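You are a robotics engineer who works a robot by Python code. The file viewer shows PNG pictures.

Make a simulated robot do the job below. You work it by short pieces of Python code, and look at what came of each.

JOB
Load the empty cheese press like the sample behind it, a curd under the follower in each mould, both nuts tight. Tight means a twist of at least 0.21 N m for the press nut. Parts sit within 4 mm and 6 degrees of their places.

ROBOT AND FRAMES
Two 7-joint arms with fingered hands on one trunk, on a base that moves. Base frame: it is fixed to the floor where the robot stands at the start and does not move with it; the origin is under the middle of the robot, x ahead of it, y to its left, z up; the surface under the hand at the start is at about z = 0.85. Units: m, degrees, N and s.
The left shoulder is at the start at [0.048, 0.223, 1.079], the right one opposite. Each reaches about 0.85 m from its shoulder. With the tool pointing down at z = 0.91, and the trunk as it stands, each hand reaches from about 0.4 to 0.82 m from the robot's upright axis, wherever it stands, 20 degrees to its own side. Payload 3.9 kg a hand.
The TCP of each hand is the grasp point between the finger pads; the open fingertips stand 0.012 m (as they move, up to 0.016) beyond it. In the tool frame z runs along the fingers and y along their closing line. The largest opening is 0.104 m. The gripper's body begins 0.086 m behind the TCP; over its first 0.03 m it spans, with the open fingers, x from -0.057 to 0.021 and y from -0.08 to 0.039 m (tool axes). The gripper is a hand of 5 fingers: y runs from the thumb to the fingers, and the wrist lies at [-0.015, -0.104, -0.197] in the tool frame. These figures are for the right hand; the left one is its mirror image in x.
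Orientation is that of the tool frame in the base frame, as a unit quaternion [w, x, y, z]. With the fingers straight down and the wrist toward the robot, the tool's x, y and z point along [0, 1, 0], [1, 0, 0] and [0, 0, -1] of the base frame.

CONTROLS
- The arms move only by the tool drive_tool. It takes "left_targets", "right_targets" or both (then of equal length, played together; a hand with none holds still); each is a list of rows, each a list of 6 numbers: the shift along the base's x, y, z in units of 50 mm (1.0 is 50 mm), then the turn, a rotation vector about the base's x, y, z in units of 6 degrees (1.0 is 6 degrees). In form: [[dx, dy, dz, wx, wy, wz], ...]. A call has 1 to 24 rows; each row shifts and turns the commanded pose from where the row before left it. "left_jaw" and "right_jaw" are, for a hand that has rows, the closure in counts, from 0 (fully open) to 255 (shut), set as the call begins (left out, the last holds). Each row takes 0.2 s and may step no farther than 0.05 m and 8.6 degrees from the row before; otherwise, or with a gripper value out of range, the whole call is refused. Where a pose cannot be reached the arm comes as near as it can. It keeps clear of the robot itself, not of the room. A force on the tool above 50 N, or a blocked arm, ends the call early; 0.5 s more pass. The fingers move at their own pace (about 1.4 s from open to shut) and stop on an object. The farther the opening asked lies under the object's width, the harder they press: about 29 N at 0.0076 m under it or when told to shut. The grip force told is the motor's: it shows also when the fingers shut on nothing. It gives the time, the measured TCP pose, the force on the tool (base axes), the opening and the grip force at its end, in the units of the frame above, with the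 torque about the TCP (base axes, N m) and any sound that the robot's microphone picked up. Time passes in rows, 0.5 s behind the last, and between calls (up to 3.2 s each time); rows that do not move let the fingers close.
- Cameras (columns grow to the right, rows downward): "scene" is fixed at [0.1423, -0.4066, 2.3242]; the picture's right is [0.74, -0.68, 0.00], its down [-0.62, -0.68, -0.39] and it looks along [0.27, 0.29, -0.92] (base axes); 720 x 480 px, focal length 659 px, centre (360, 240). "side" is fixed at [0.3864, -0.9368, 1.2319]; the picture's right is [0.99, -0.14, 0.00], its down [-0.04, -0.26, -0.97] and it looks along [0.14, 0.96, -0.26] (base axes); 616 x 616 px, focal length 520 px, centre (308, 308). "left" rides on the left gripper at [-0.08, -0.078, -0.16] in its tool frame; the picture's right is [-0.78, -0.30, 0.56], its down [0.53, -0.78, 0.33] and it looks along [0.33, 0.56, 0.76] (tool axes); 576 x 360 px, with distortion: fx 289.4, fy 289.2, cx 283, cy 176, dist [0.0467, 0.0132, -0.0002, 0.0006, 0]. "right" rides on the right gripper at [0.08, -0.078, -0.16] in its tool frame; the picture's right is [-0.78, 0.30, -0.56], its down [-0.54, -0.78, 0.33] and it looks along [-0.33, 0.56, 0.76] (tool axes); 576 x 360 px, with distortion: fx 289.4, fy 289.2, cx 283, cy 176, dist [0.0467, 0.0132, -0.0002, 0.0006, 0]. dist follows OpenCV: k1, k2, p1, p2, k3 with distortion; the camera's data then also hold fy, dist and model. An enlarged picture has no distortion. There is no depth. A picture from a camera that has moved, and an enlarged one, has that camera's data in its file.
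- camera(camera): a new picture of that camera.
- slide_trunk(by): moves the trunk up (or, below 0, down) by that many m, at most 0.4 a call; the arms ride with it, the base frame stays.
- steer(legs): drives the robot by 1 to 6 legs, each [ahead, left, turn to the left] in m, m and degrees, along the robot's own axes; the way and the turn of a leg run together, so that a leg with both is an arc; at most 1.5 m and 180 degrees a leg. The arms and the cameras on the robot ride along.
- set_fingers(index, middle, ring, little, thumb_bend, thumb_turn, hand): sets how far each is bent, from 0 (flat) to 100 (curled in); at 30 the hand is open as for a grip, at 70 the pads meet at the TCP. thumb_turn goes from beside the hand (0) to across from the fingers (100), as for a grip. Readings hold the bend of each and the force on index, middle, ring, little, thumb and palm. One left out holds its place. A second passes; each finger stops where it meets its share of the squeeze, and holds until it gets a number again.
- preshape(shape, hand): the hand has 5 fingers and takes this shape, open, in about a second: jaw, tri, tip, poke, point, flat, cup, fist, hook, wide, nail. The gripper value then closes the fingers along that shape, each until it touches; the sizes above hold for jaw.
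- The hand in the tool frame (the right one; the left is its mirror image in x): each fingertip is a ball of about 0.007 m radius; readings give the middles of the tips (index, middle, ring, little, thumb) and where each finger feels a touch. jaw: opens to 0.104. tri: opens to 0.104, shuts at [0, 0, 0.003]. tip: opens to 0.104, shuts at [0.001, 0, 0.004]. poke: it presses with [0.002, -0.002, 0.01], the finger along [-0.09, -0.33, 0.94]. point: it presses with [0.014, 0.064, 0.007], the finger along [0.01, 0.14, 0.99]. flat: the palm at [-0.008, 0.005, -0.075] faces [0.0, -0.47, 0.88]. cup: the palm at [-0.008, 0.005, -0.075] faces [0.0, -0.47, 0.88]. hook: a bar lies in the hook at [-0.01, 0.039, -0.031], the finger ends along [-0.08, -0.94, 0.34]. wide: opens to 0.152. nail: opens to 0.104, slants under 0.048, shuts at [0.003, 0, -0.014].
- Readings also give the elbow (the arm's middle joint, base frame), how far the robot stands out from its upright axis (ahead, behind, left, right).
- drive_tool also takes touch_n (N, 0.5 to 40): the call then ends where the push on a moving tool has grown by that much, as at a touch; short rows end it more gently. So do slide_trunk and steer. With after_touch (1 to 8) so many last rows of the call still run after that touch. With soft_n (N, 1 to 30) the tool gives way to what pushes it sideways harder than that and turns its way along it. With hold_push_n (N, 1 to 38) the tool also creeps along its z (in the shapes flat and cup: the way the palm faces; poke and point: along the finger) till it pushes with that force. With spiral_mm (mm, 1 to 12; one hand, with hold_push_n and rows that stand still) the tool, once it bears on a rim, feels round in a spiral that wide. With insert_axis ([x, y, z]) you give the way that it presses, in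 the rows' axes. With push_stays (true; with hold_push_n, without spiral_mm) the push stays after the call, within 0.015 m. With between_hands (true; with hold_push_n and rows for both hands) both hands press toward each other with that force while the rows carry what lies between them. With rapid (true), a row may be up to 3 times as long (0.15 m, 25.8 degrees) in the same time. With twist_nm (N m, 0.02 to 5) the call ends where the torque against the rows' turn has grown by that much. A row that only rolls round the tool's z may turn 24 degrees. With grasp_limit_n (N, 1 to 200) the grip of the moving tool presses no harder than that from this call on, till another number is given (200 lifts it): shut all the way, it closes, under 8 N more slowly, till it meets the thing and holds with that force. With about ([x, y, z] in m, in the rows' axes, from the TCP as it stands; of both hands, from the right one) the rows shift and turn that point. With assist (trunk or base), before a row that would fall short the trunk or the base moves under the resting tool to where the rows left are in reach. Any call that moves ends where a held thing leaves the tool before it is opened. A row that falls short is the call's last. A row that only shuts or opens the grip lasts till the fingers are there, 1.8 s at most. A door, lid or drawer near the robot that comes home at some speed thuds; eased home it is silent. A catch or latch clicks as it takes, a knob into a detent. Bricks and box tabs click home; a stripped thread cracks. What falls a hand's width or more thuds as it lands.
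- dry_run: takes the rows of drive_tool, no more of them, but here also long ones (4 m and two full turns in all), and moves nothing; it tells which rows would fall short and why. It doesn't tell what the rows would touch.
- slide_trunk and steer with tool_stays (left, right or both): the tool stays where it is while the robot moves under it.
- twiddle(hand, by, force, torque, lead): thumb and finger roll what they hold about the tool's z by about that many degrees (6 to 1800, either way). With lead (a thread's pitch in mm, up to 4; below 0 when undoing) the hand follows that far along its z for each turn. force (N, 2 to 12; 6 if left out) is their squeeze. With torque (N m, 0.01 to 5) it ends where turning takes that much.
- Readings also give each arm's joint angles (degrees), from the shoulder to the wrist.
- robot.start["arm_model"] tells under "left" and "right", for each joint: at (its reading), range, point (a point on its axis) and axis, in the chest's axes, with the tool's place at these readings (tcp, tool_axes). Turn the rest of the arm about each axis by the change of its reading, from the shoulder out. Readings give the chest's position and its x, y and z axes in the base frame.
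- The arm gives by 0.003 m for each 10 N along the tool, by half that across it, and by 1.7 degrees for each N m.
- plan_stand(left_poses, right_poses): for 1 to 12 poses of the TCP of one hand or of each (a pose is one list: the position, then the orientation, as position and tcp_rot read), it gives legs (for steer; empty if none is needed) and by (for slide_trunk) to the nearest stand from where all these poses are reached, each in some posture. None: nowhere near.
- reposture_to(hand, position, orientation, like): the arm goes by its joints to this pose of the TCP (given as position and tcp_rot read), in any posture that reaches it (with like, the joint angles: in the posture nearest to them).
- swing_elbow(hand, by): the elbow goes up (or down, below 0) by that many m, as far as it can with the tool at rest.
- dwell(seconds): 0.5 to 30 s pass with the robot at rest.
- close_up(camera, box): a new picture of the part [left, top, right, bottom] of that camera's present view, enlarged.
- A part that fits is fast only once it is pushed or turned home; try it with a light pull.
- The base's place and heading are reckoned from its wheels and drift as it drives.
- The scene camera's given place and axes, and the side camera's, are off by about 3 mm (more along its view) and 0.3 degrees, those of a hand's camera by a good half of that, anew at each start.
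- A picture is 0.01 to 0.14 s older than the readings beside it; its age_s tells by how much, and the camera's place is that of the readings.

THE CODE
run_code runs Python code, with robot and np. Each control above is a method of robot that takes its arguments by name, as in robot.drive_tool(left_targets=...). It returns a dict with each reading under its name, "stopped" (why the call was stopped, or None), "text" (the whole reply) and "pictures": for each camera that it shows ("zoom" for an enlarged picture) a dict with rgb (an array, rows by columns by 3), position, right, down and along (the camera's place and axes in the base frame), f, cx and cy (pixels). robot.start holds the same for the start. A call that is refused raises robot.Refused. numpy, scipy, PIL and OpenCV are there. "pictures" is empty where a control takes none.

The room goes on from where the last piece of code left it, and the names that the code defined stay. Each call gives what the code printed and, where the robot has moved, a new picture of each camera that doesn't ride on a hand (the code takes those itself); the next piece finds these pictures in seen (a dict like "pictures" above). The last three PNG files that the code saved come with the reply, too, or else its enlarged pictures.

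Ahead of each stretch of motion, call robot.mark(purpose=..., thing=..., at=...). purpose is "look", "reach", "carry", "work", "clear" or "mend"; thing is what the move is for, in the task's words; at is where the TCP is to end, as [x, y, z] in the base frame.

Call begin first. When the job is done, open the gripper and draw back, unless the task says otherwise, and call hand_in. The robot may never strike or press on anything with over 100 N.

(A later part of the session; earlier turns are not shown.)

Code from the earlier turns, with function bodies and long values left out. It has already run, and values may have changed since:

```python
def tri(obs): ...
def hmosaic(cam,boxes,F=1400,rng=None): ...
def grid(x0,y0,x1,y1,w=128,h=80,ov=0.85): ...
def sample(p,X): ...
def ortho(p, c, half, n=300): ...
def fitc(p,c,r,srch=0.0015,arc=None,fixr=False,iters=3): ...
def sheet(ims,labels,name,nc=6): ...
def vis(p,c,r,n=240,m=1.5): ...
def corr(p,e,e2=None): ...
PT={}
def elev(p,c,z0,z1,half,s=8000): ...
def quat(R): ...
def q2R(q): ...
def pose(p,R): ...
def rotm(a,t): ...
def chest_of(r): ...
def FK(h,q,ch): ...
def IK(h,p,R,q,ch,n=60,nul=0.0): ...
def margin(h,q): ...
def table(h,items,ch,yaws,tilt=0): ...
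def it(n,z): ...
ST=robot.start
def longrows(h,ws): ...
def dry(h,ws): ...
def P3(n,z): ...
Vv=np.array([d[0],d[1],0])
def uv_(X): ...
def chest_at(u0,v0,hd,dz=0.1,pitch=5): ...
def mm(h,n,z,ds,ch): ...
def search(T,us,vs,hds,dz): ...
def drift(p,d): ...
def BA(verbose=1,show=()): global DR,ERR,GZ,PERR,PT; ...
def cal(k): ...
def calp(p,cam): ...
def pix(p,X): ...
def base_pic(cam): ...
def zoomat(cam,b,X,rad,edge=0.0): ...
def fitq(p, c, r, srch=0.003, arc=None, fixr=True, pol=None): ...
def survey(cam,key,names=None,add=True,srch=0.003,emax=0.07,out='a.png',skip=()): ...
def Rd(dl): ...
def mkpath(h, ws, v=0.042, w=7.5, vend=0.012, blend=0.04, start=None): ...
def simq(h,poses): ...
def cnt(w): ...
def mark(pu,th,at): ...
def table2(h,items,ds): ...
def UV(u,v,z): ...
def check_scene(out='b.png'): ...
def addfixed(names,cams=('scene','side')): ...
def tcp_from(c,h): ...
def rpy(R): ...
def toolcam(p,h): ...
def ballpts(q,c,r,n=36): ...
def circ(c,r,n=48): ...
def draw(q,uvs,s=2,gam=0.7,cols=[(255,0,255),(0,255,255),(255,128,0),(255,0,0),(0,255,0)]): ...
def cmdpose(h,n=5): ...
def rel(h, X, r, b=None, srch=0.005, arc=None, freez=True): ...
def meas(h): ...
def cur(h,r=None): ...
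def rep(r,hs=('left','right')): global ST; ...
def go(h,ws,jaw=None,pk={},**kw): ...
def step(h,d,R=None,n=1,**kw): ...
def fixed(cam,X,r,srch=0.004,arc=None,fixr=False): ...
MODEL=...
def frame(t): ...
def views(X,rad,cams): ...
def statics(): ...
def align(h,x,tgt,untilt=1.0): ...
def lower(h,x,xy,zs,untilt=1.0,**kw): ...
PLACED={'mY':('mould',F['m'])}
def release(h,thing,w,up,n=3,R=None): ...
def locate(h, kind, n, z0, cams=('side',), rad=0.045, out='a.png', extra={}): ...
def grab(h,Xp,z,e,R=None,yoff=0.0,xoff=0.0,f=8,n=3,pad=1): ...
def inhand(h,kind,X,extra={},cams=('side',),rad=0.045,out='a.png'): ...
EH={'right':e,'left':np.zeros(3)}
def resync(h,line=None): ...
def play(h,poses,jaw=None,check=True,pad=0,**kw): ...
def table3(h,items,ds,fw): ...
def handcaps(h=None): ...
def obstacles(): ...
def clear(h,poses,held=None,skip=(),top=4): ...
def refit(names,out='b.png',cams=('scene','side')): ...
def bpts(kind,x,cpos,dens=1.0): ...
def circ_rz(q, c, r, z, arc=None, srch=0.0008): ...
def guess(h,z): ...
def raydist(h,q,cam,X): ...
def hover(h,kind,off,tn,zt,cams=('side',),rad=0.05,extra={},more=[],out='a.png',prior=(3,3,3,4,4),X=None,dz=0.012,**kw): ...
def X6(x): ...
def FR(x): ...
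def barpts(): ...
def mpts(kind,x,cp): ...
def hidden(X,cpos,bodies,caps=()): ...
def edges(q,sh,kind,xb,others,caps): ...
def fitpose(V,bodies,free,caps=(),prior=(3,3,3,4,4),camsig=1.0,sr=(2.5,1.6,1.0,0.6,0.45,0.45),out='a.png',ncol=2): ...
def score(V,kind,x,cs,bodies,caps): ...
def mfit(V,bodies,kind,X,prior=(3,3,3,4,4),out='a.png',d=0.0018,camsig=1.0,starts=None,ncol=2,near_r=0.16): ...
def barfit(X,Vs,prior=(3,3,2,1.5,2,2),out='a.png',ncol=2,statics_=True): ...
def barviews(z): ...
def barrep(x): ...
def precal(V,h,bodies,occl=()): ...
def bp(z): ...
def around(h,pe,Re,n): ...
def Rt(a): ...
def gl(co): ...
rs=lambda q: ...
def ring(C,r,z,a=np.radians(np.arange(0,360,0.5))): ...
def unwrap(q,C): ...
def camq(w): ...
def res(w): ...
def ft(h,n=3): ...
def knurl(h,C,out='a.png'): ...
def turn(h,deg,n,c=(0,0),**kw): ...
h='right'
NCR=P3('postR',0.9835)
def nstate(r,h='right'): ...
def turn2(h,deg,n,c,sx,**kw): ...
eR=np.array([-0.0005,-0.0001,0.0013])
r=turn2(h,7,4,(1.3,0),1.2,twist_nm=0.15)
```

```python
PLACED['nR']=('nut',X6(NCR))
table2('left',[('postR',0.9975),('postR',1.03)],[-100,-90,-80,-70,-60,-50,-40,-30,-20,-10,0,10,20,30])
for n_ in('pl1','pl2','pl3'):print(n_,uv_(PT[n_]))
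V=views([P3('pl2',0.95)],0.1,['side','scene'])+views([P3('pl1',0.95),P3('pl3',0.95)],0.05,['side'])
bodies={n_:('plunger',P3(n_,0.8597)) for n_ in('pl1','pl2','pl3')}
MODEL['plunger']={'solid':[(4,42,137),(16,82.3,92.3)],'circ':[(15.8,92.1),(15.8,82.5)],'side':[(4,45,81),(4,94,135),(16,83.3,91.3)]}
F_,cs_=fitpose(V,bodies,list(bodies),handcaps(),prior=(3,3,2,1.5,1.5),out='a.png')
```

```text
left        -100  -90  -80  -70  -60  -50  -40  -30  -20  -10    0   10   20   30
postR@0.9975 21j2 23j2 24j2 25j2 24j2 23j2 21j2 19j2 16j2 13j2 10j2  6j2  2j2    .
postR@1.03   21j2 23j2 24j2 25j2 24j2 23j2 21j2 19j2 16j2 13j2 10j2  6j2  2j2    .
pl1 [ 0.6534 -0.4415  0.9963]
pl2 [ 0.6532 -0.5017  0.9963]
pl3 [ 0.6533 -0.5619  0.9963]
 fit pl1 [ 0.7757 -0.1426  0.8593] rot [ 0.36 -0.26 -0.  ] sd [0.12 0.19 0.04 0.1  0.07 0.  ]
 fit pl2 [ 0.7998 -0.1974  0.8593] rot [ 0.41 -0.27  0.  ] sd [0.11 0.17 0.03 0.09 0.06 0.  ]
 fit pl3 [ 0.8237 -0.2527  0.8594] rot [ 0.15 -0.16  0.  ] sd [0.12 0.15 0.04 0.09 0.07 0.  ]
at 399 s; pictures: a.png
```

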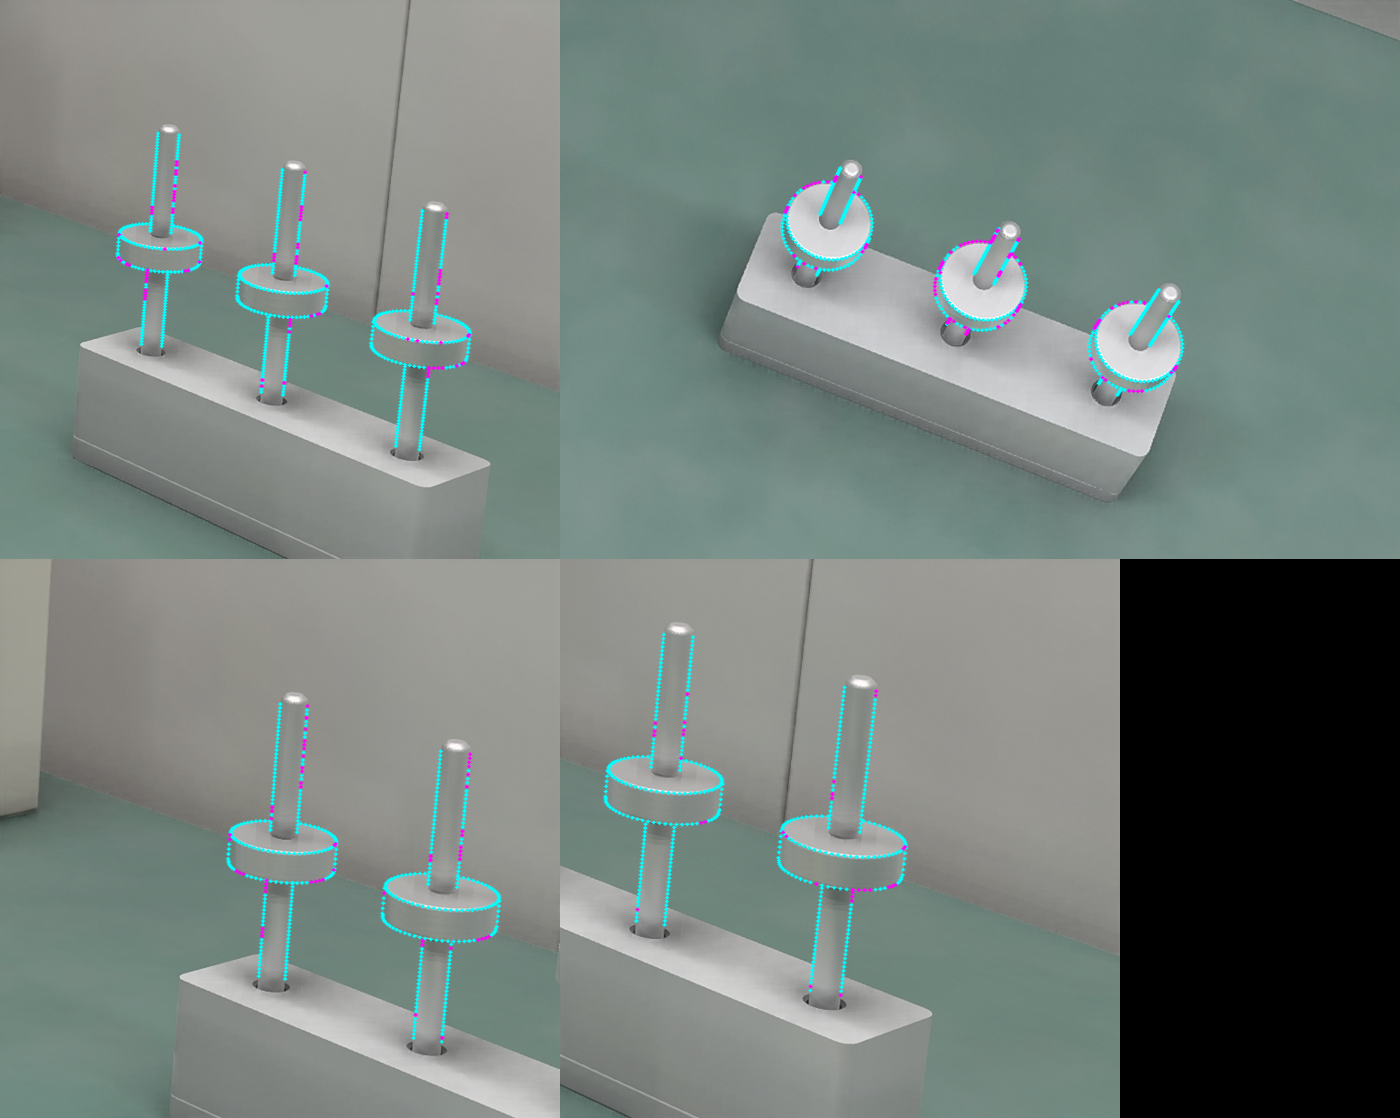

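```python
PLX={}
for n_ in('pl1','pl2','pl3'):
    PLX[n_]=F_[n_];c_=F_[n_][:3]+FR(F_[n_])@np.array([0,0,0.0873]);PT[n_]=np.r_[c_[:2],0.9977];print(n_,c_,uv_(c_))
table2('right',[('pl3',0.95),('pl3',1.03),('pl2',0.95),('pl2',1.03),('pl1',0.95),('pl1',1.03),('sL',1.09),('sL',1.003),('sM',1.09),('sM',1.003),('sR',1.09),('sR',1.003)],[-60,-50,-40,-30,-20,-10,0,10,20,30,40])
h='right';p,R=cur(h);Rn=Rd(-35);hv=P3('pl3',0.982)-eR
ws=[(p+R[:,0]*-0.002+[0,0,0.04],R,0.025),(np.r_[hv[:2],1.045],Rn,0.035),(hv,Rn)]
P_=[(p-R[:,0]*0.003,R)]+mkpath(h,ws)
keep=ST['right_fingertips'];ST['right_fingertips']=[[0.009,0.033,0.0036],[-0.0083,0.033,0.0037],[-0.0246,-0.0073,-0.0553],[-0.0357,-0.0078,-0.062],[0.0,-0.034,0.003]]
c=clear(h,P_[2:],top=6,skip=('nR','postR'));ST['right_fingertips']=keep
print([np.round(uv_(a[0]),3) for a in P_]);print(robot.dry_run(right_targets=longrows(h,P_))['text'])
```

```text
pl1 [ 0.7753 -0.1431  0.9466] [ 0.6531 -0.4417  0.9466]
pl2 [ 0.7994 -0.198   0.9466] [ 0.6532 -0.5016  0.9466]
pl3 [ 0.8234 -0.253   0.9467] [ 0.6532 -0.5616  0.9467]
right         -60  -50  -40  -30  -20  -10    0   10   20   30   40
pl3@0.95        .  5j4 21j4 24j7  8j7    .    .    .    .    .    .
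pl3@1.03        . 10j4 22j4 22j7  7j7    .    .    .    .    .    .
pl2@0.95     15j4 29j4 35j4 38j4 26j7  9j7    .    .    .    .    .
pl2@1.03     16j4 29j4 36j4 35j7 23j7  8j7    .    .    .    .    .
pl1@0.95     24j4 35j4 39j2 43j2 37j7 23j7  5j7    .    .    .    .
pl1@1.03     25j4 35j2 40j2 43j2 34j7 20j7  4j7    .    .    .    .
sL@1.09      15j2 18j2 21j2 25j2 29j2 32j2 36j2 38j4 38j4 39j4 28j7
sL@1.003     14j2 17j2 20j2 24j2 27j2 31j2 35j2 35j4 35j4 36j4 34j7
sM@1.09      20j6 23j6 26j6 29j6 32j6 33j4 32j4 32j4 33j4 32j7 18j7
sM@1.003     23j6 25j6 28j6 30j6 32j4 30j4 29j4 29j4 30j4 32j4 22j7
sR@1.09      20j6 23j6 25j6 28j6 30j4 29j4 29j4 30j4 31j4 19j7  5j7
sR@1.003     23j6 25j6 27j6 29j4 28j4 26j4 26j4 27j4 29j4 23j7  7j7
 clearance [('pl3', 16, 'hand', 10), ('bar', 20, 'hand', 0), ('pl3c', 22, 'hand', 10), ('pl2c', 33, 'hand', 10), ('pl2', 34, 'hand', 10), ('rack', 67, 'hand', 10)] margins ((10, 6), np.float64(0.0003))
[array([ 0.431, -0.349,  0.995]), array([ 0.433, -0.347,  1.012]), array([ 0.446, -0.361,  1.035]), array([ 0.474, -0.388,  1.037]), array([ 0.502, -0.415,  1.038]), array([ 0.53 , -0.442,  1.04 ]), array([ 0.558, -0.469,  1.041]), array([ 0.586, -0.496,  1.042]), array([ 0.614, -0.523,  1.043]), array([ 0.642, -0.55 ,  1.041]), array([ 0.654, -0.562,  1.014]), array([ 0.654, -0.562,  0.992]), array([ 0.654, -0.562,  0.981])]
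every row is in reach
right fingertips at the last pose, as now bent (base frame): [[0.842, -0.237, 0.976], [0.83, -0.263, 0.979], [0.814, -0.277, 1.045], [0.812, -0.288, 1.051], [0.809, -0.248, 0.979]]
at 399 s; pictures: scene, side
```

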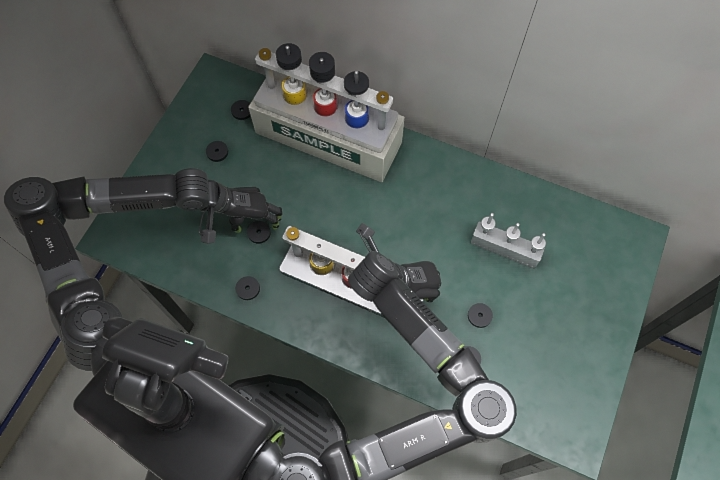

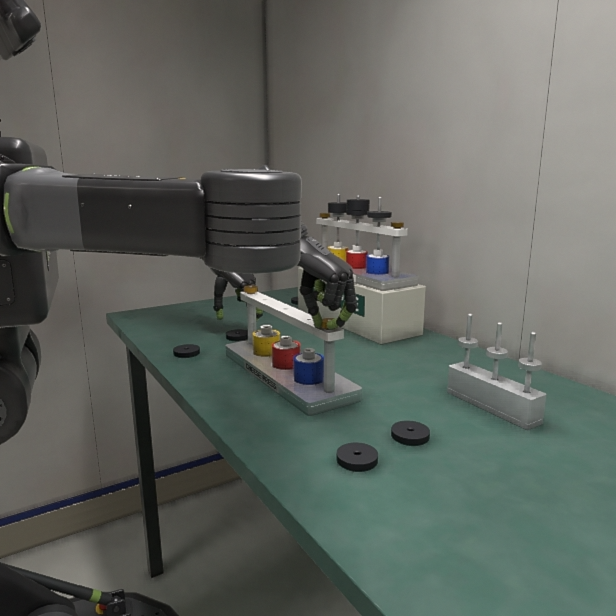

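```python
mark('reach','plunger',P3('pl3',0.951))
r=play(h,P_,jaw=cnt(0.052));print(r['right_elbow'])
h='left';p,R=cur(h);Rn=Rd(-45);eL=np.array([-0.0012,-0.0003,0.0007])
hv=P3('postR',1.022)-eL
ws=[(np.r_[p[:2]-0.01*Vv[:2],1.045],R,0.06),(np.r_[hv[:2],1.045],Rn,0.02),(hv,Rn)]
P_=mkpath(h,ws);c=clear(h,P_,top=5);print(len(P_));print(robot.dry_run(left_targets=longrows(h,P_))['text'])
qq=simq(h,P_);PL_=FK(h,np.radians(qq[2]),chest_of(ST))[2];PR_=FK('right',np.radians(ST['right_joint angles']),chest_of(ST))[2]
print([np.round(uv_(a),3) for a in PL_[1::2]],[np.round(uv_(a),3) for a in PR_[1::2]])
```

```text
13 rows t 402.0 stopped: None
 right p [ 0.825  -0.2527  0.9814] -cmd [1.1 0.2 0.7] rpy [  0.16   0.02 -35.06] F [0.4, 0.0, 0.2] T [0.0, 0.0, 0.02] w 0.0514 g 0.1 [0.1, 0.0, 0.0, 0.0, 0.0, 0.0] 
   q [89.6, 23.1, -86.8, 30.2, -114.6, 58.8, -142.0] tips [[0.0094, 0.0329, 0.0041], [-0.0097, 0.0333, 0.0041], [-0.0004, -0.0342, 0.003]]
[0.431, -0.3362, 1.1836]
 clearance [('nR0', 26, 'hand', 14), ('bar', 28, 'hand', 14), ('postRs', 35, 'hand', 14), ('wL2', 35, 'hand', 0), ('nL0', 36, 'hand', 6)] margins ((22, 2), np.float64(0.0002))
15
every row is in reach
left fingertips at the last pose, as now bent (base frame): [[0.574, -0.169, 1.017], [0.58, -0.153, 1.018], [0.54, -0.119, 1.077], [0.543, -0.108, 1.083], [0.496, -0.129, 1.019]]
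[array([0.049, 0.121, 1.193]), array([0.367, 0.038, 1.181]), array([ 0.372, -0.263,  1.214])] [array([-0.029, -0.318,  1.193]), array([ 0.256, -0.481,  1.183]), array([ 0.557, -0.517,  1.181])]
at 402 s; pictures: scene, side
```

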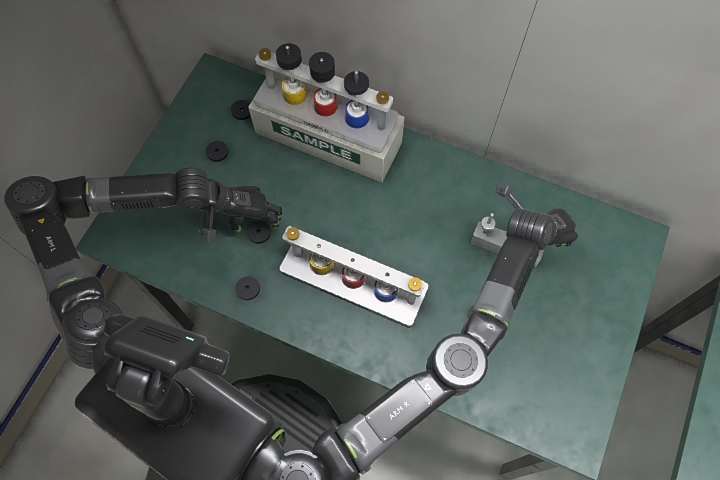

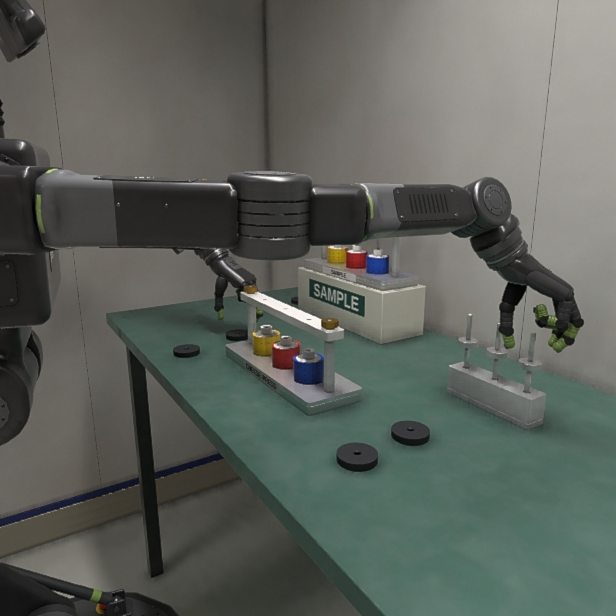

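```python
t_=NCR-Rn@np.array([-0.0012,0.0012,0.0146])-eL
ws=[(np.r_[p[:2]-0.01*Vv[:2],1.045],R,0.06),(np.r_[t_[:2],1.04],Rn,0.025),(t_,Rn)]
P_=mkpath(h,ws,vend=0.006)
mark('mend','right nut',t_)
r=play(h,P_,jaw=cnt(0.046))
K20=knurl('left',NCR)
```

```text
17 rows t 406.6 stopped: None
 left p [ 0.5358 -0.1444  0.9981] -cmd [-0.6 -1.9  0.7] rpy [ -0.1    0.06 -45.63] F [0.0, -0.1, -0.4] T [0.0, 0.02, 0.0] w 0.0457 g 0.1 [0.1, 0.0, 0.0, 0.1, 0.0, 0.0] 
   q [87.4, -0.3, -84.0, 83.8, 56.8, -71.2, 51.7] tips [[-0.0094, 0.0296, 0.0043], [0.0085, 0.0298, 0.0038], [-0.0001, -0.031, 0.0031]]
 precal left [-1.2 -1.2  0.6]
 fit p [ 0.5358 -0.1444  0.9835] rot [-0.  0.  0.] sd [0.01 0.01 0.01 0.01 0.01 0.  ]
 cam shift {'left': array([ 0.59,  0.37, -0.92])}
 nut in tool [-0.1  1.  14.2] e [-1.3 -1.3  0.3]
at 407 s; pictures: scene, side, b.png, a.png
```

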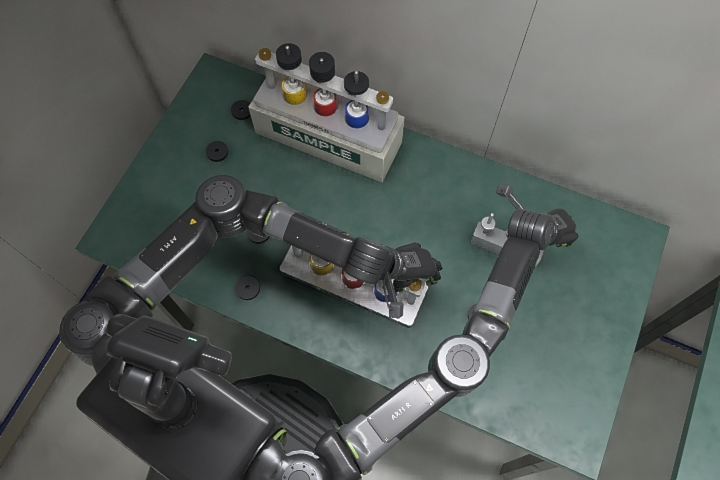

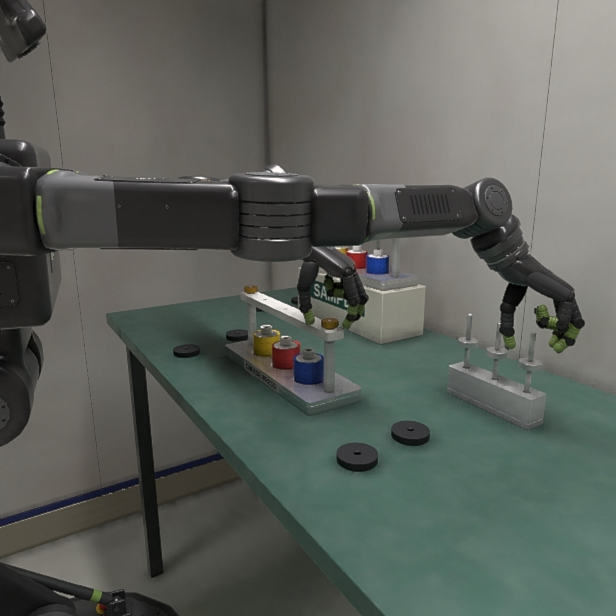

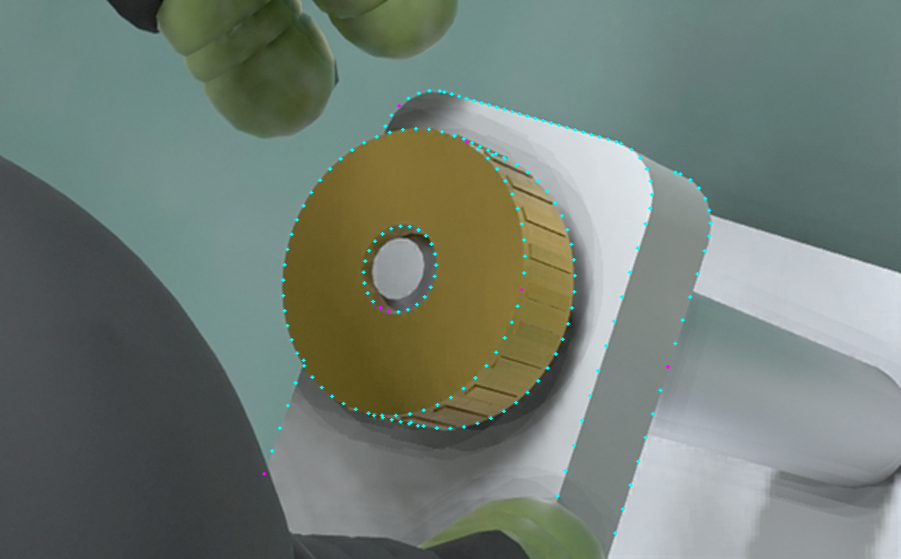

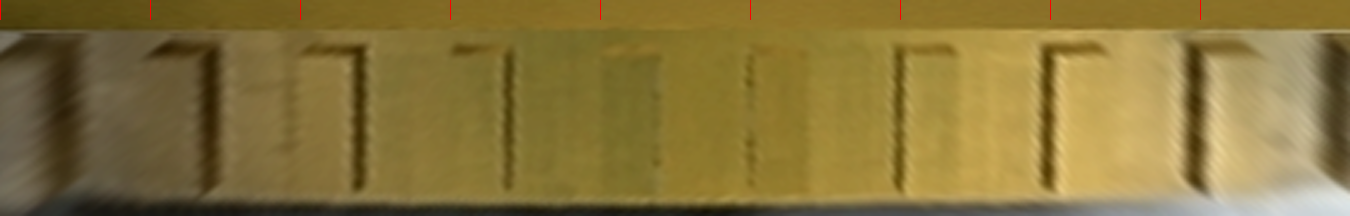

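```python
p,R=cur(h);mark('work','right nut',p)
r=play(h,[(p+R[:,0]*0.0011,R)],jaw=255,grasp_limit_n=200,pad=7);nstate(r,h);T_=r.get('left_touch')
if T_ and all(T_[i] is not None and T_[i][2]<0.008 for i in(0,1,4)):
    r=turn(h,13,7,c=(-1.1,1.6),twist_nm=0.28);nstate(r,h)
K21=knurl('left',NCR)
```

```text
8 rows t 408.7 stopped: None
 left p [ 0.5354 -0.1431  0.9971] -cmd [-1.4 -1.6 -0.3] rpy [  0.     0.   -45.63] F [0.5, 0.3, 0.3] T [-0.01, -0.03, -0.04] w 0.0175 g 28.9 [13.8, 15.5, 0.0, 0.0, 27.0, 0.1] 
   q [87.3, -0.1, -84.0, 83.9, 56.7, -71.1, 51.6] tips [[-0.009, 0.0174, 0.0043], [0.0082, 0.0158, 0.0041], [-0.0006, -0.0162, 0.0028]]
 >> Ftool [ 0.5  0.4 -0.3] Tz -0.04 touch [[-6.6, 13.5, 4.3], [6.4, 13.6, 4.5], [0.6, -12.1, 3.0]]
7 rows t 410.6 stopped: None
 left p [ 0.538  -0.1415  0.9978] -cmd [ 0.9 -0.2  0.4] rpy [  0.3   -0.16 -58.07] F [-0.2, 3.3, -0.5] T [0.0, -0.05, 0.13] w 0.0167 g 28.9 [13.8, 14.7, 0.1, 0.0, 27.8, 0.0] 
   q [86.2, 1.8, -82.5, 82.6, 62.8, -65.4, 35.3] tips [[-0.0092, 0.0177, 0.0048], [0.0113, 0.0139, 0.0023], [-0.0048, -0.0159, 0.0025]]
 >> Ftool [ 2.6 -2.   0.5] Tz 0.13 touch [[-9.4, 15.0, 4.9], [6.9, 11.2, 5.3], [-2.7, -11.9, 3.0]]
 precal left [0.6 0.6 1.2]
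 fit p [ 0.5358 -0.1444  0.9835] rot [-0.  0. -0.] sd [0.01 0.01 0.01 0.01 0.01 0.  ]
 cam shift {'left': array([ 0.29,  0.2 , -0.47])}
 nut in tool [-3.6  1.2 13.8] e [-0.3  0.6 -0. ]
at 411 s; pictures: scene, side, b.png, a.png
```

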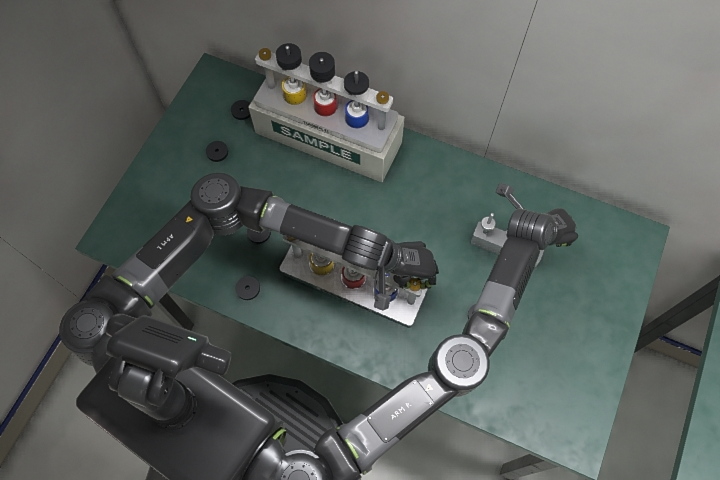

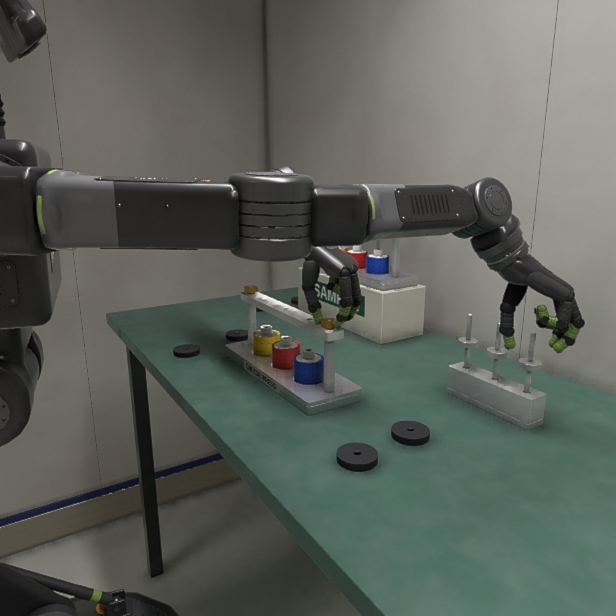

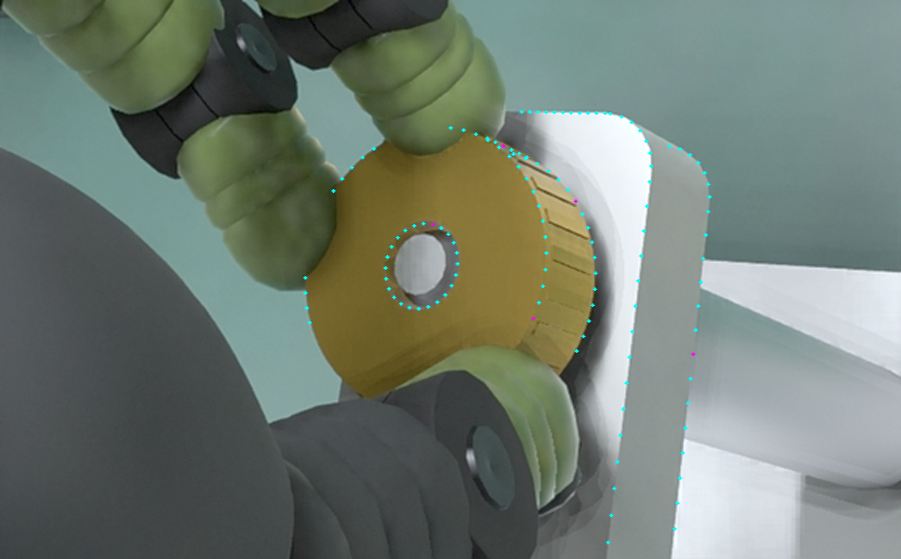

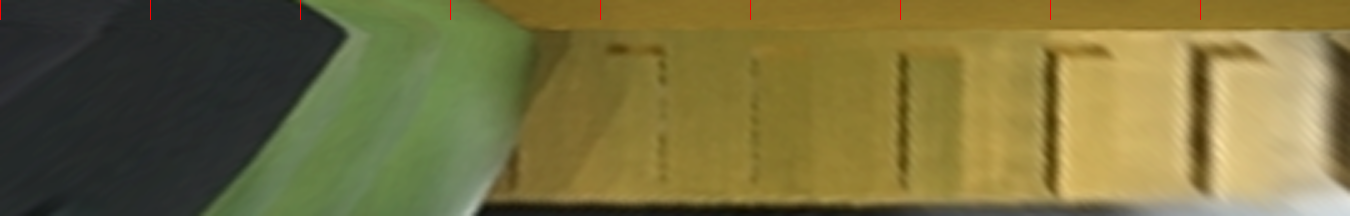

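```python
r=turn2(h,9,4,(-2.5,1.2),-1.0,twist_nm=0.17);nstate(r,h)
K22=knurl('left',NCR)
```

```text
4 rows t 411.7 stopped: None
 left p [ 0.5377 -0.1431  0.9968] -cmd [ 0.8 -1.  -0.6] rpy [  0.41   0.07 -67.09] F [0.1, 1.9, -0.2] T [0.01, -0.09, 0.31] w 0.0171 g 28.5 [16.0, 19.7, 0.1, 0.0, 30.1, 0.0] 
   q [85.5, 2.2, -81.1, 80.4, 68.5, -63.0, 22.7] tips [[-0.0064, 0.0179, 0.0043], [0.0113, 0.0139, 0.0023], [-0.0048, -0.0159, 0.0025]]
 >> Ftool [ 1.4 -1.2  0.2] Tz 0.31 touch [[-5.6, 14.7, 3.9], [8.2, 12.0, 6.4], [-3.1, -12.5, 2.9]]
 precal left [ 0.  -0.6 -0.6]
 fit p [ 0.5358 -0.1444  0.9835] rot [-0.  0.  0.] sd [0.01 0.01 0.01 0.01 0.01 0.  ]
 cam shift {'left': array([ 0.29,  0.1 , -0.36])}
 nut in tool [-3.   1.  14.1] e [0.3 0.6 0.2]
at 412 s; pictures: scene, side, b.png, a.png
```

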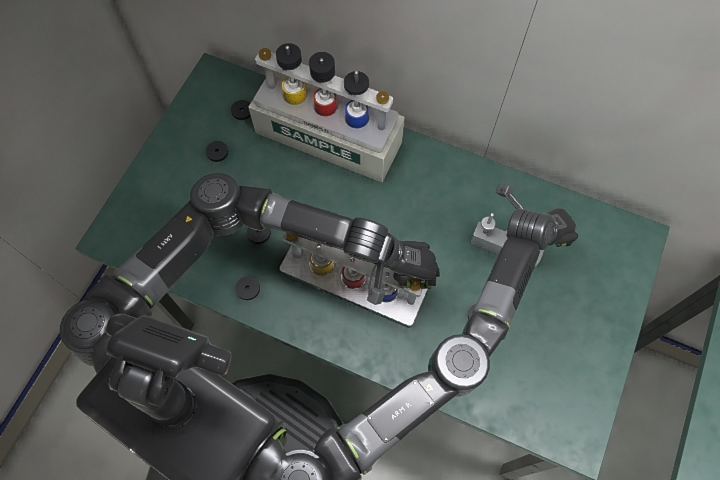

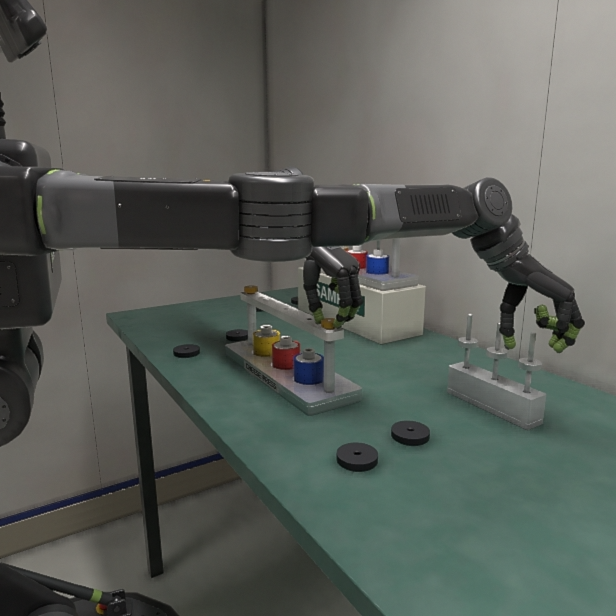

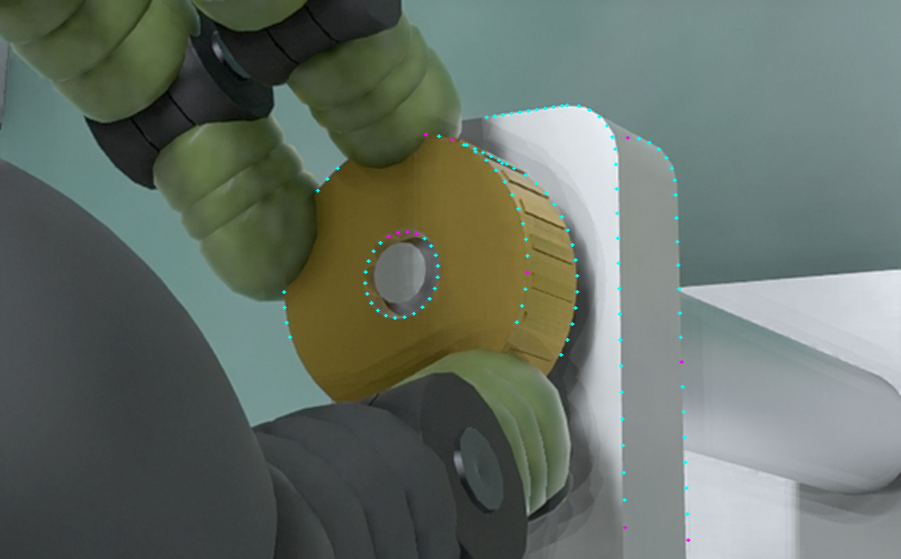

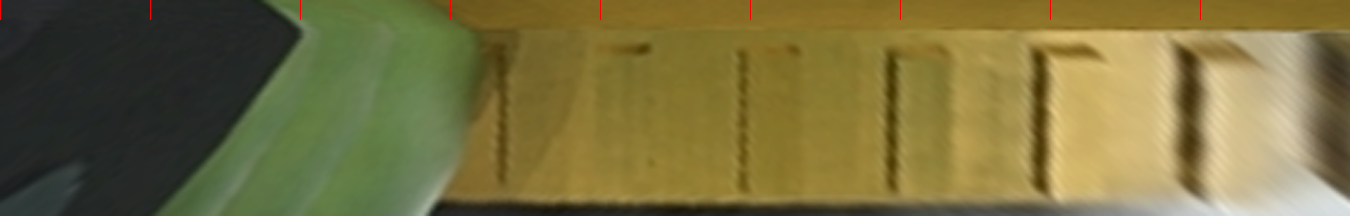

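```python
f_=ft('left',2)
if f_[5]>0.245:
    p,R=cur(h);Rn=Rd(-55);hv=P3('wL2',0.90)-eL
    ws=[(p+[0,0,0.045],R,0.025),(np.r_[hv[:2],1.045],Rn,0.05),(hv,Rn)]
    P_=[(p,R)]+mkpath(h,ws)
    keep=ST['left_fingertips'];ST['left_fingertips']=[[-0.009,0.043,0.004],[0.008,0.043,0.004],keep[2],keep[3],[0,-0.044,0.003]]
    c=clear(h,P_[3:],top=4);ST['left_fingertips']=keep
    assert c>0.01
    mark('clear','right nut',hv)
    r=play(h,P_,jaw=cnt(0.072))
```

```text
left F [ 5.66 -2.02  0.44] Tz [-0.02  0.02] t 412.7 [13.1, 0.0, 0.0, 0.0, 0.1, 0.0] [[-0.0065, 0.0088, 0.0094], None, None, None, None]
at 413 s; pictures: scene, side
```

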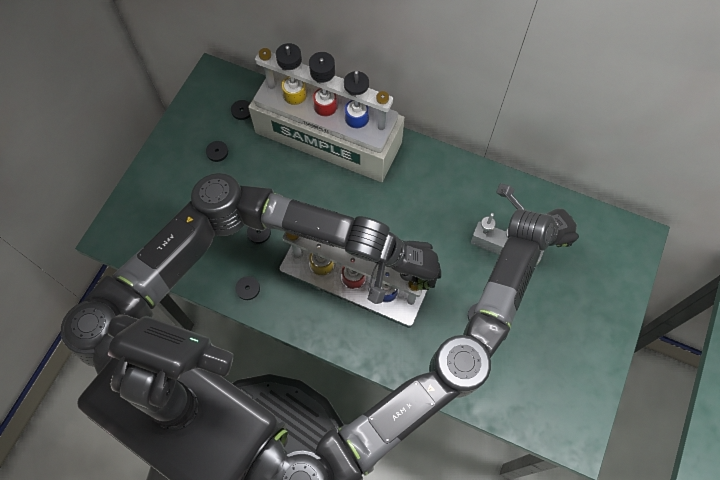

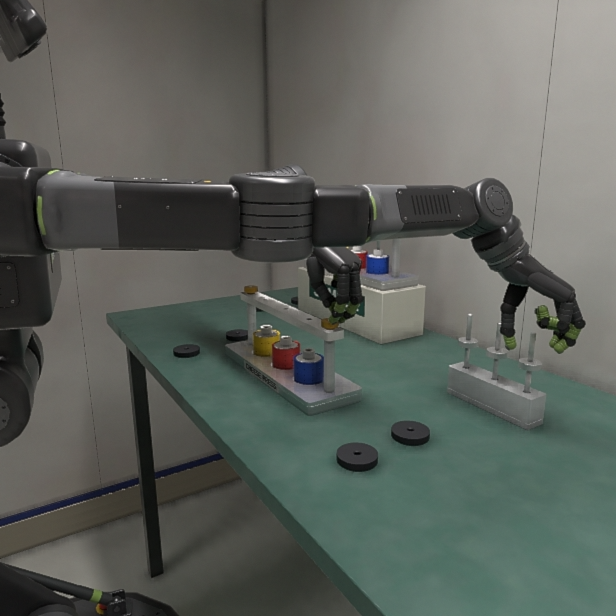

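```python
r=robot.dwell(seconds=0.5);rep(r,['left'])
K23=knurl('left',NCR)
```

```text
t 415.7 stopped: None
 left p [ 0.5385 -0.1481  1.0039] -cmd [ 1.6 -6.   6.5] rpy [  0.05  -0.77 -67.71] F [7.4, -9.0, 5.2] T [-0.08, -0.1, 0.02] w 0.0066 g 28.9 [15.5, 0.0, 0.0, 0.0, 0.0, 0.0] 
   q [85.6, 2.1, -80.5, 80.3, 68.9, -62.3, 22.0] tips [[-0.0071, 0.008, 0.0027], [0.0091, 0.0119, 0.0042], [0.0051, 0.008, -0.0057]]
 precal left [-0.6  0.  -1.2]
 fit p [ 0.5358 -0.1444  0.9835] rot [-0.  0.  0.] sd [0.01 0.01 0.01 0.01 0.01 0.  ]
 cam shift {'left': array([-0.55,  0.19,  0.88])}
 nut in tool [ 1.  -4.5 20.4] e [ 1.3 -5.9  6.6]
at 417 s; pictures: scene, side, b.png, a.png
```

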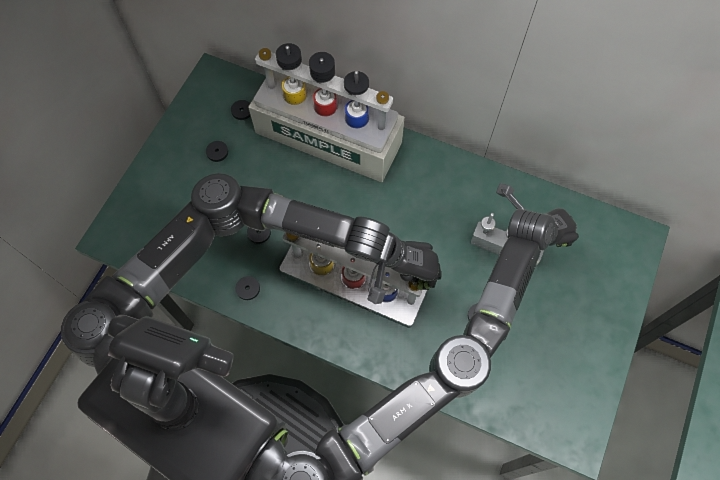

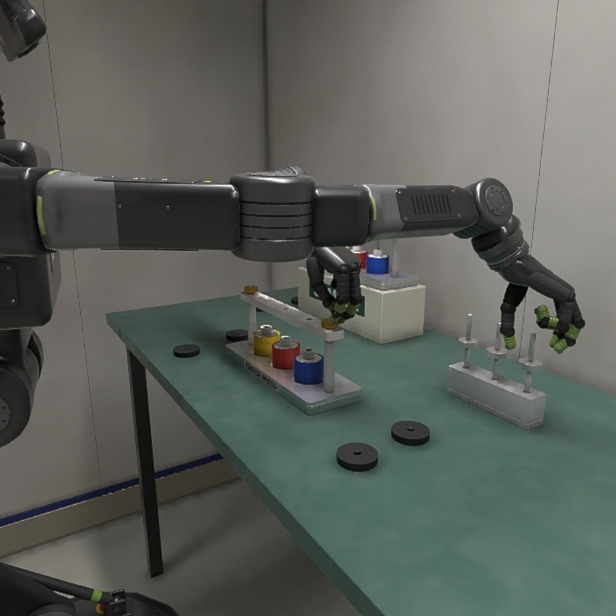

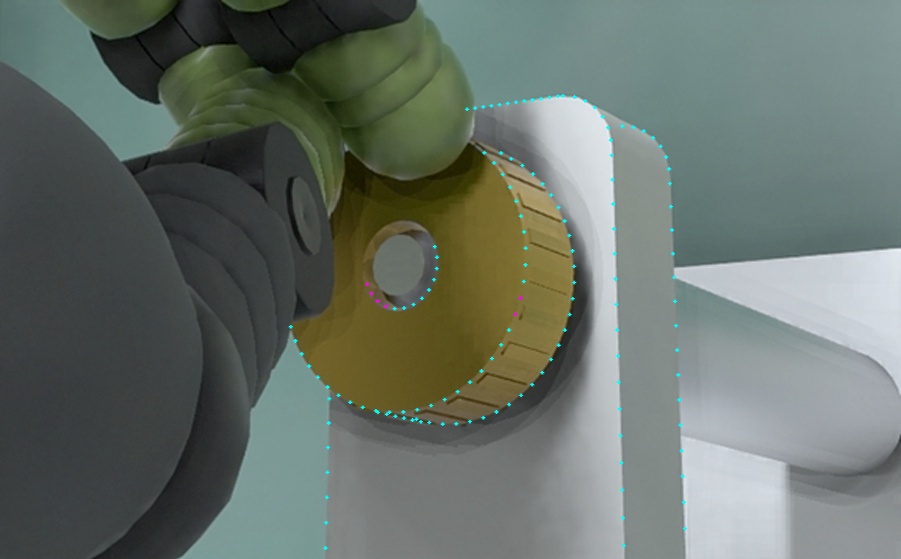

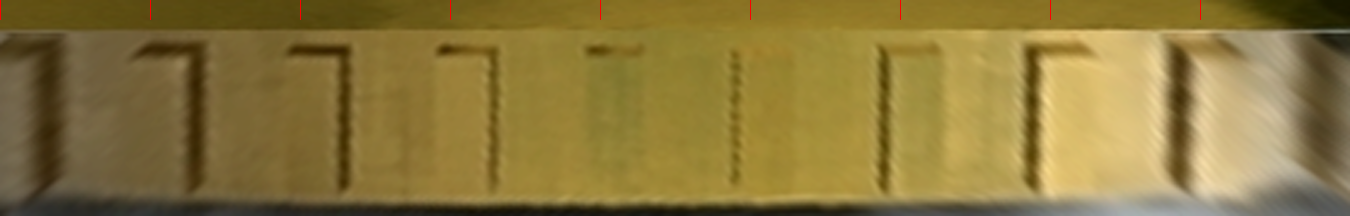

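```python
p,R=cur(h);Rn=Rd(-55);hv=P3('wL2',0.90)-eL
ws=[(p+[0,-0.003,0.05],R,0.02),(np.r_[hv[:2],1.05],Rn,0.05),(hv,Rn)]
P_=mkpath(h,ws)
keep=ST['left_fingertips'];ST['left_fingertips']=[[-0.009,0.043,0.004],[0.008,0.043,0.004],keep[2],keep[3],[0,-0.044,0.003]]
c=clear(h,P_[2:],top=4,skip=('nR','postR'));ST['left_fingertips']=keep
print([np.round(uv_(a[0]),3) for a in P_[:4]])
assert c>0.005
mark('clear','right nut',hv)
r=play(h,P_,jaw=cnt(0.072))
h='right';X=PLX['pl3']
V=views(P3('pl3',0.95),0.045,['side','right'])
x,cs=mfit(V,{'q':('plunger',PLX['pl2'])},'plunger',X,prior=(.5,.5,.3,.3,.3),camsig=1.5,starts=[np.zeros(6)])
pt=tcp_from(V[-1]['base'],h)[0]+cs[h];e=pt-cur(h)[0];print('e',e*1000,x[:3]+FR(x)@[0,0,0.0873]-P3('pl3',0.9467))
```

```text
clearance [('wL2', 27, 'hand', 13), ('bar', 27, 'hand', 0), ('nL0', 40, 'hand', 5), ('postLs', 40, 'hand', 5)] margins ((25, 4), np.float64(0.0003))
[array([ 0.435, -0.346,  1.015]), array([ 0.434, -0.337,  1.046]), array([ 0.436, -0.296,  1.048]), array([ 0.438, -0.254,  1.048])]
16 rows t 422.6 stopped: None
 left p [0.3905 0.2314 0.9003] -cmd [-0.2 -1.7  1. ] rpy [  0.04  -0.16 -55.46] F [0.3, -0.1, -0.2] T [-0.01, -0.01, -0.04] w 0.0728 g 0.1 [0.0, 0.0, 0.1, 0.0, 0.0, 0.0] 
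   q [66.2, 69.1, -78.0, 116.9, 74.6, -46.4, 3.1] tips [[-0.0093, 0.0437, 0.0043], [0.0095, 0.0426, 0.0038], [-0.0003, -0.0443, 0.0035]]
 scores [1.17]
 fit p [ 0.8233 -0.2532  0.8596] rot [-0.07  0.01  0.  ] sd [0.09 0.13 0.05 0.07 0.05 0.  ]
 cam shift {'right': array([-1.27,  0.12,  0.86])}
e [-0.1169 -0.8141  1.3346] [-0.0001 -0.0001  0.0002]
at 423 s; pictures: scene, side, a.png
```

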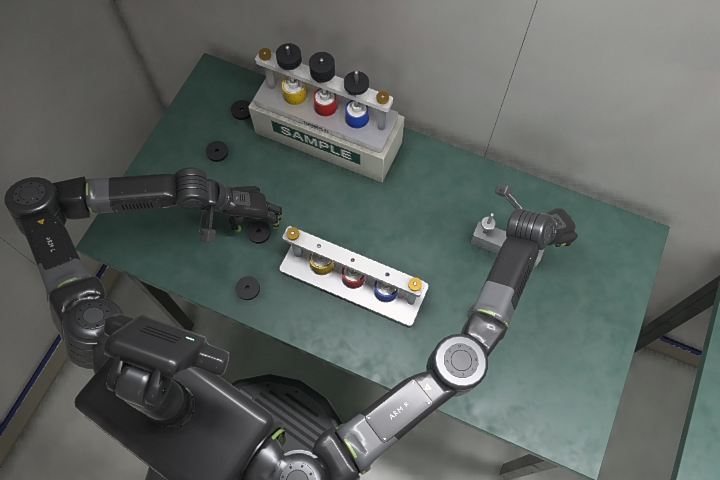

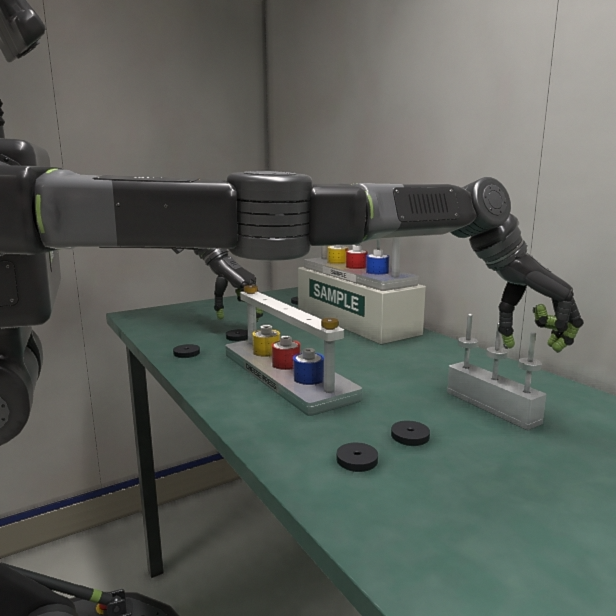

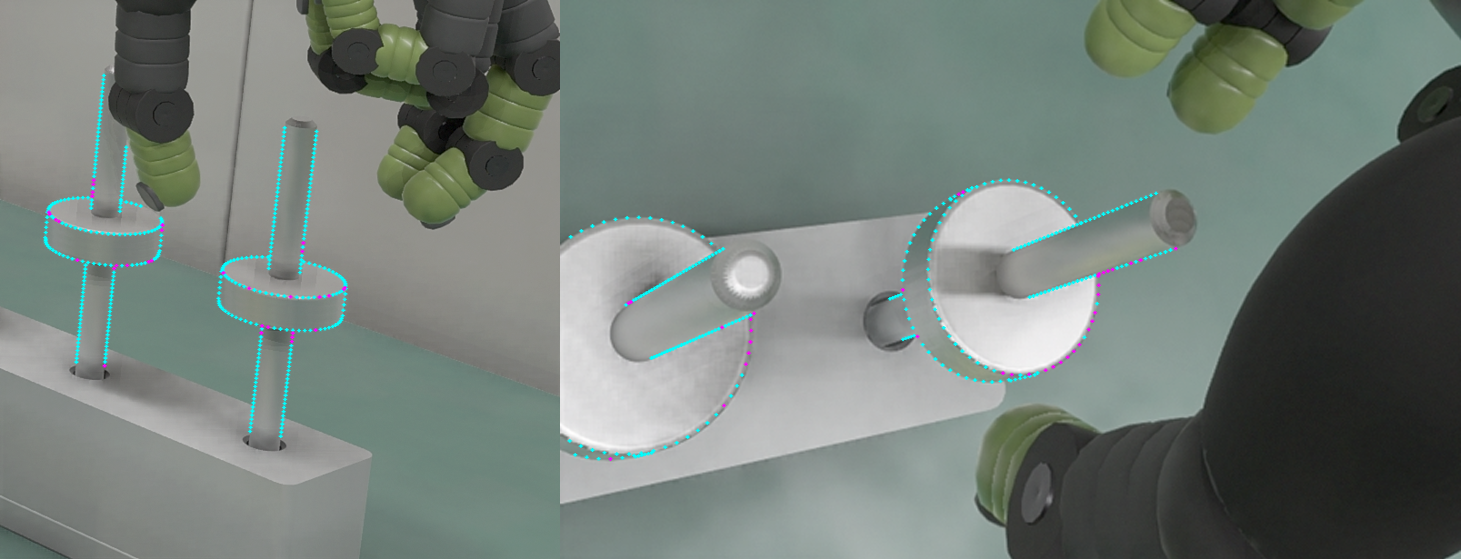

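```python
mark('reach','plunger',P3('pl3',0.9502))
r=grab(h,P3('pl3',0.95),0.9502,e,yoff=-0.0005,f=10);nstate(r,h)
def pl_inhand(h,X,nb={}):
    V=views(np.array(X[:3])+[0,0,0.09],0.045,['side',h])
    x,cs=mfit(V,nb,'plunger',X,prior=(1,1,1,1.5,1.5),camsig=1.5,starts=[np.zeros(6)])
    pt,R_=tcp_from(V[-1]['base'],h);pt=pt+cs[h];R_=cur(h)[1];EH[h]=pt-cur(h)[0]
    off=R_.T@(x[:3]-pt);ax=R_.T@FR(x)[:,2];print(' foot in tool',np.round(off*1000,1),'axis',ax.round(3),'e',np.round(EH[h]*1000,1));return off,ax
offp,axp=pl_inhand(h,PLX['pl3'],{'q':('plunger',PLX['pl2'])})
```

```text
3 rows t 423.7 stopped: None
 right p [ 0.8236 -0.253   0.9498] -cmd [ 0.6 -0.9  0.9] rpy [  0.09  -0.07 -35.06] F [-0.6, 0.7, 0.2] T [-0.02, 0.02, 0.02] w 0.0514 g 0.1 [0.0, 0.1, 0.0, 0.1, 0.0, 0.0] 
   q [86.8, 22.8, -87.4, 29.8, -115.2, 55.9, -140.6] tips [[0.0094, 0.0329, 0.0041], [-0.0097, 0.0333, 0.0041], [-0.0004, -0.0342, 0.003]]
1 rows t 426.3 stopped: None
 right p [ 0.8235 -0.2526  0.9494] -cmd [ 0.5 -0.5  0.5] rpy [  0.09  -0.07 -35.06] F [0.6, 0.5, -0.3] T [0.0, -0.01, -0.02] w 0.0243 g 9.7 [4.9, 5.4, 0.0, 0.0, 10.1, 0.1] 
   q [86.8, 22.8, -87.4, 30.0, -115.3, 55.9, -140.4] tips [[0.009, 0.0165, 0.0032], [-0.0074, 0.0182, 0.0039], [0.0009, -0.022, 0.0026]]
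 >> Ftool [0.6 0.5 0.3] Tz -0.02 touch [[6.1, 12.3, 4.2], [-6.9, 14.1, 3.3], [0.4, -17.3, 3.0]]
 scores [0.69]
 fit p [ 0.8239 -0.2534  0.8597] rot [-0.5  -1.35  0.  ] sd [0.09 0.14 0.05 0.08 0.05 0.  ]
 cam shift {'right': array([0.13, 1.02, 1.04])}
 foot in tool [-0.7  1.2 91.1] axis [ 0.004 -0.025 -1.   ] e [-0.2 -0.4  1.9]
at 426 s; pictures: scene, side, a.png
```

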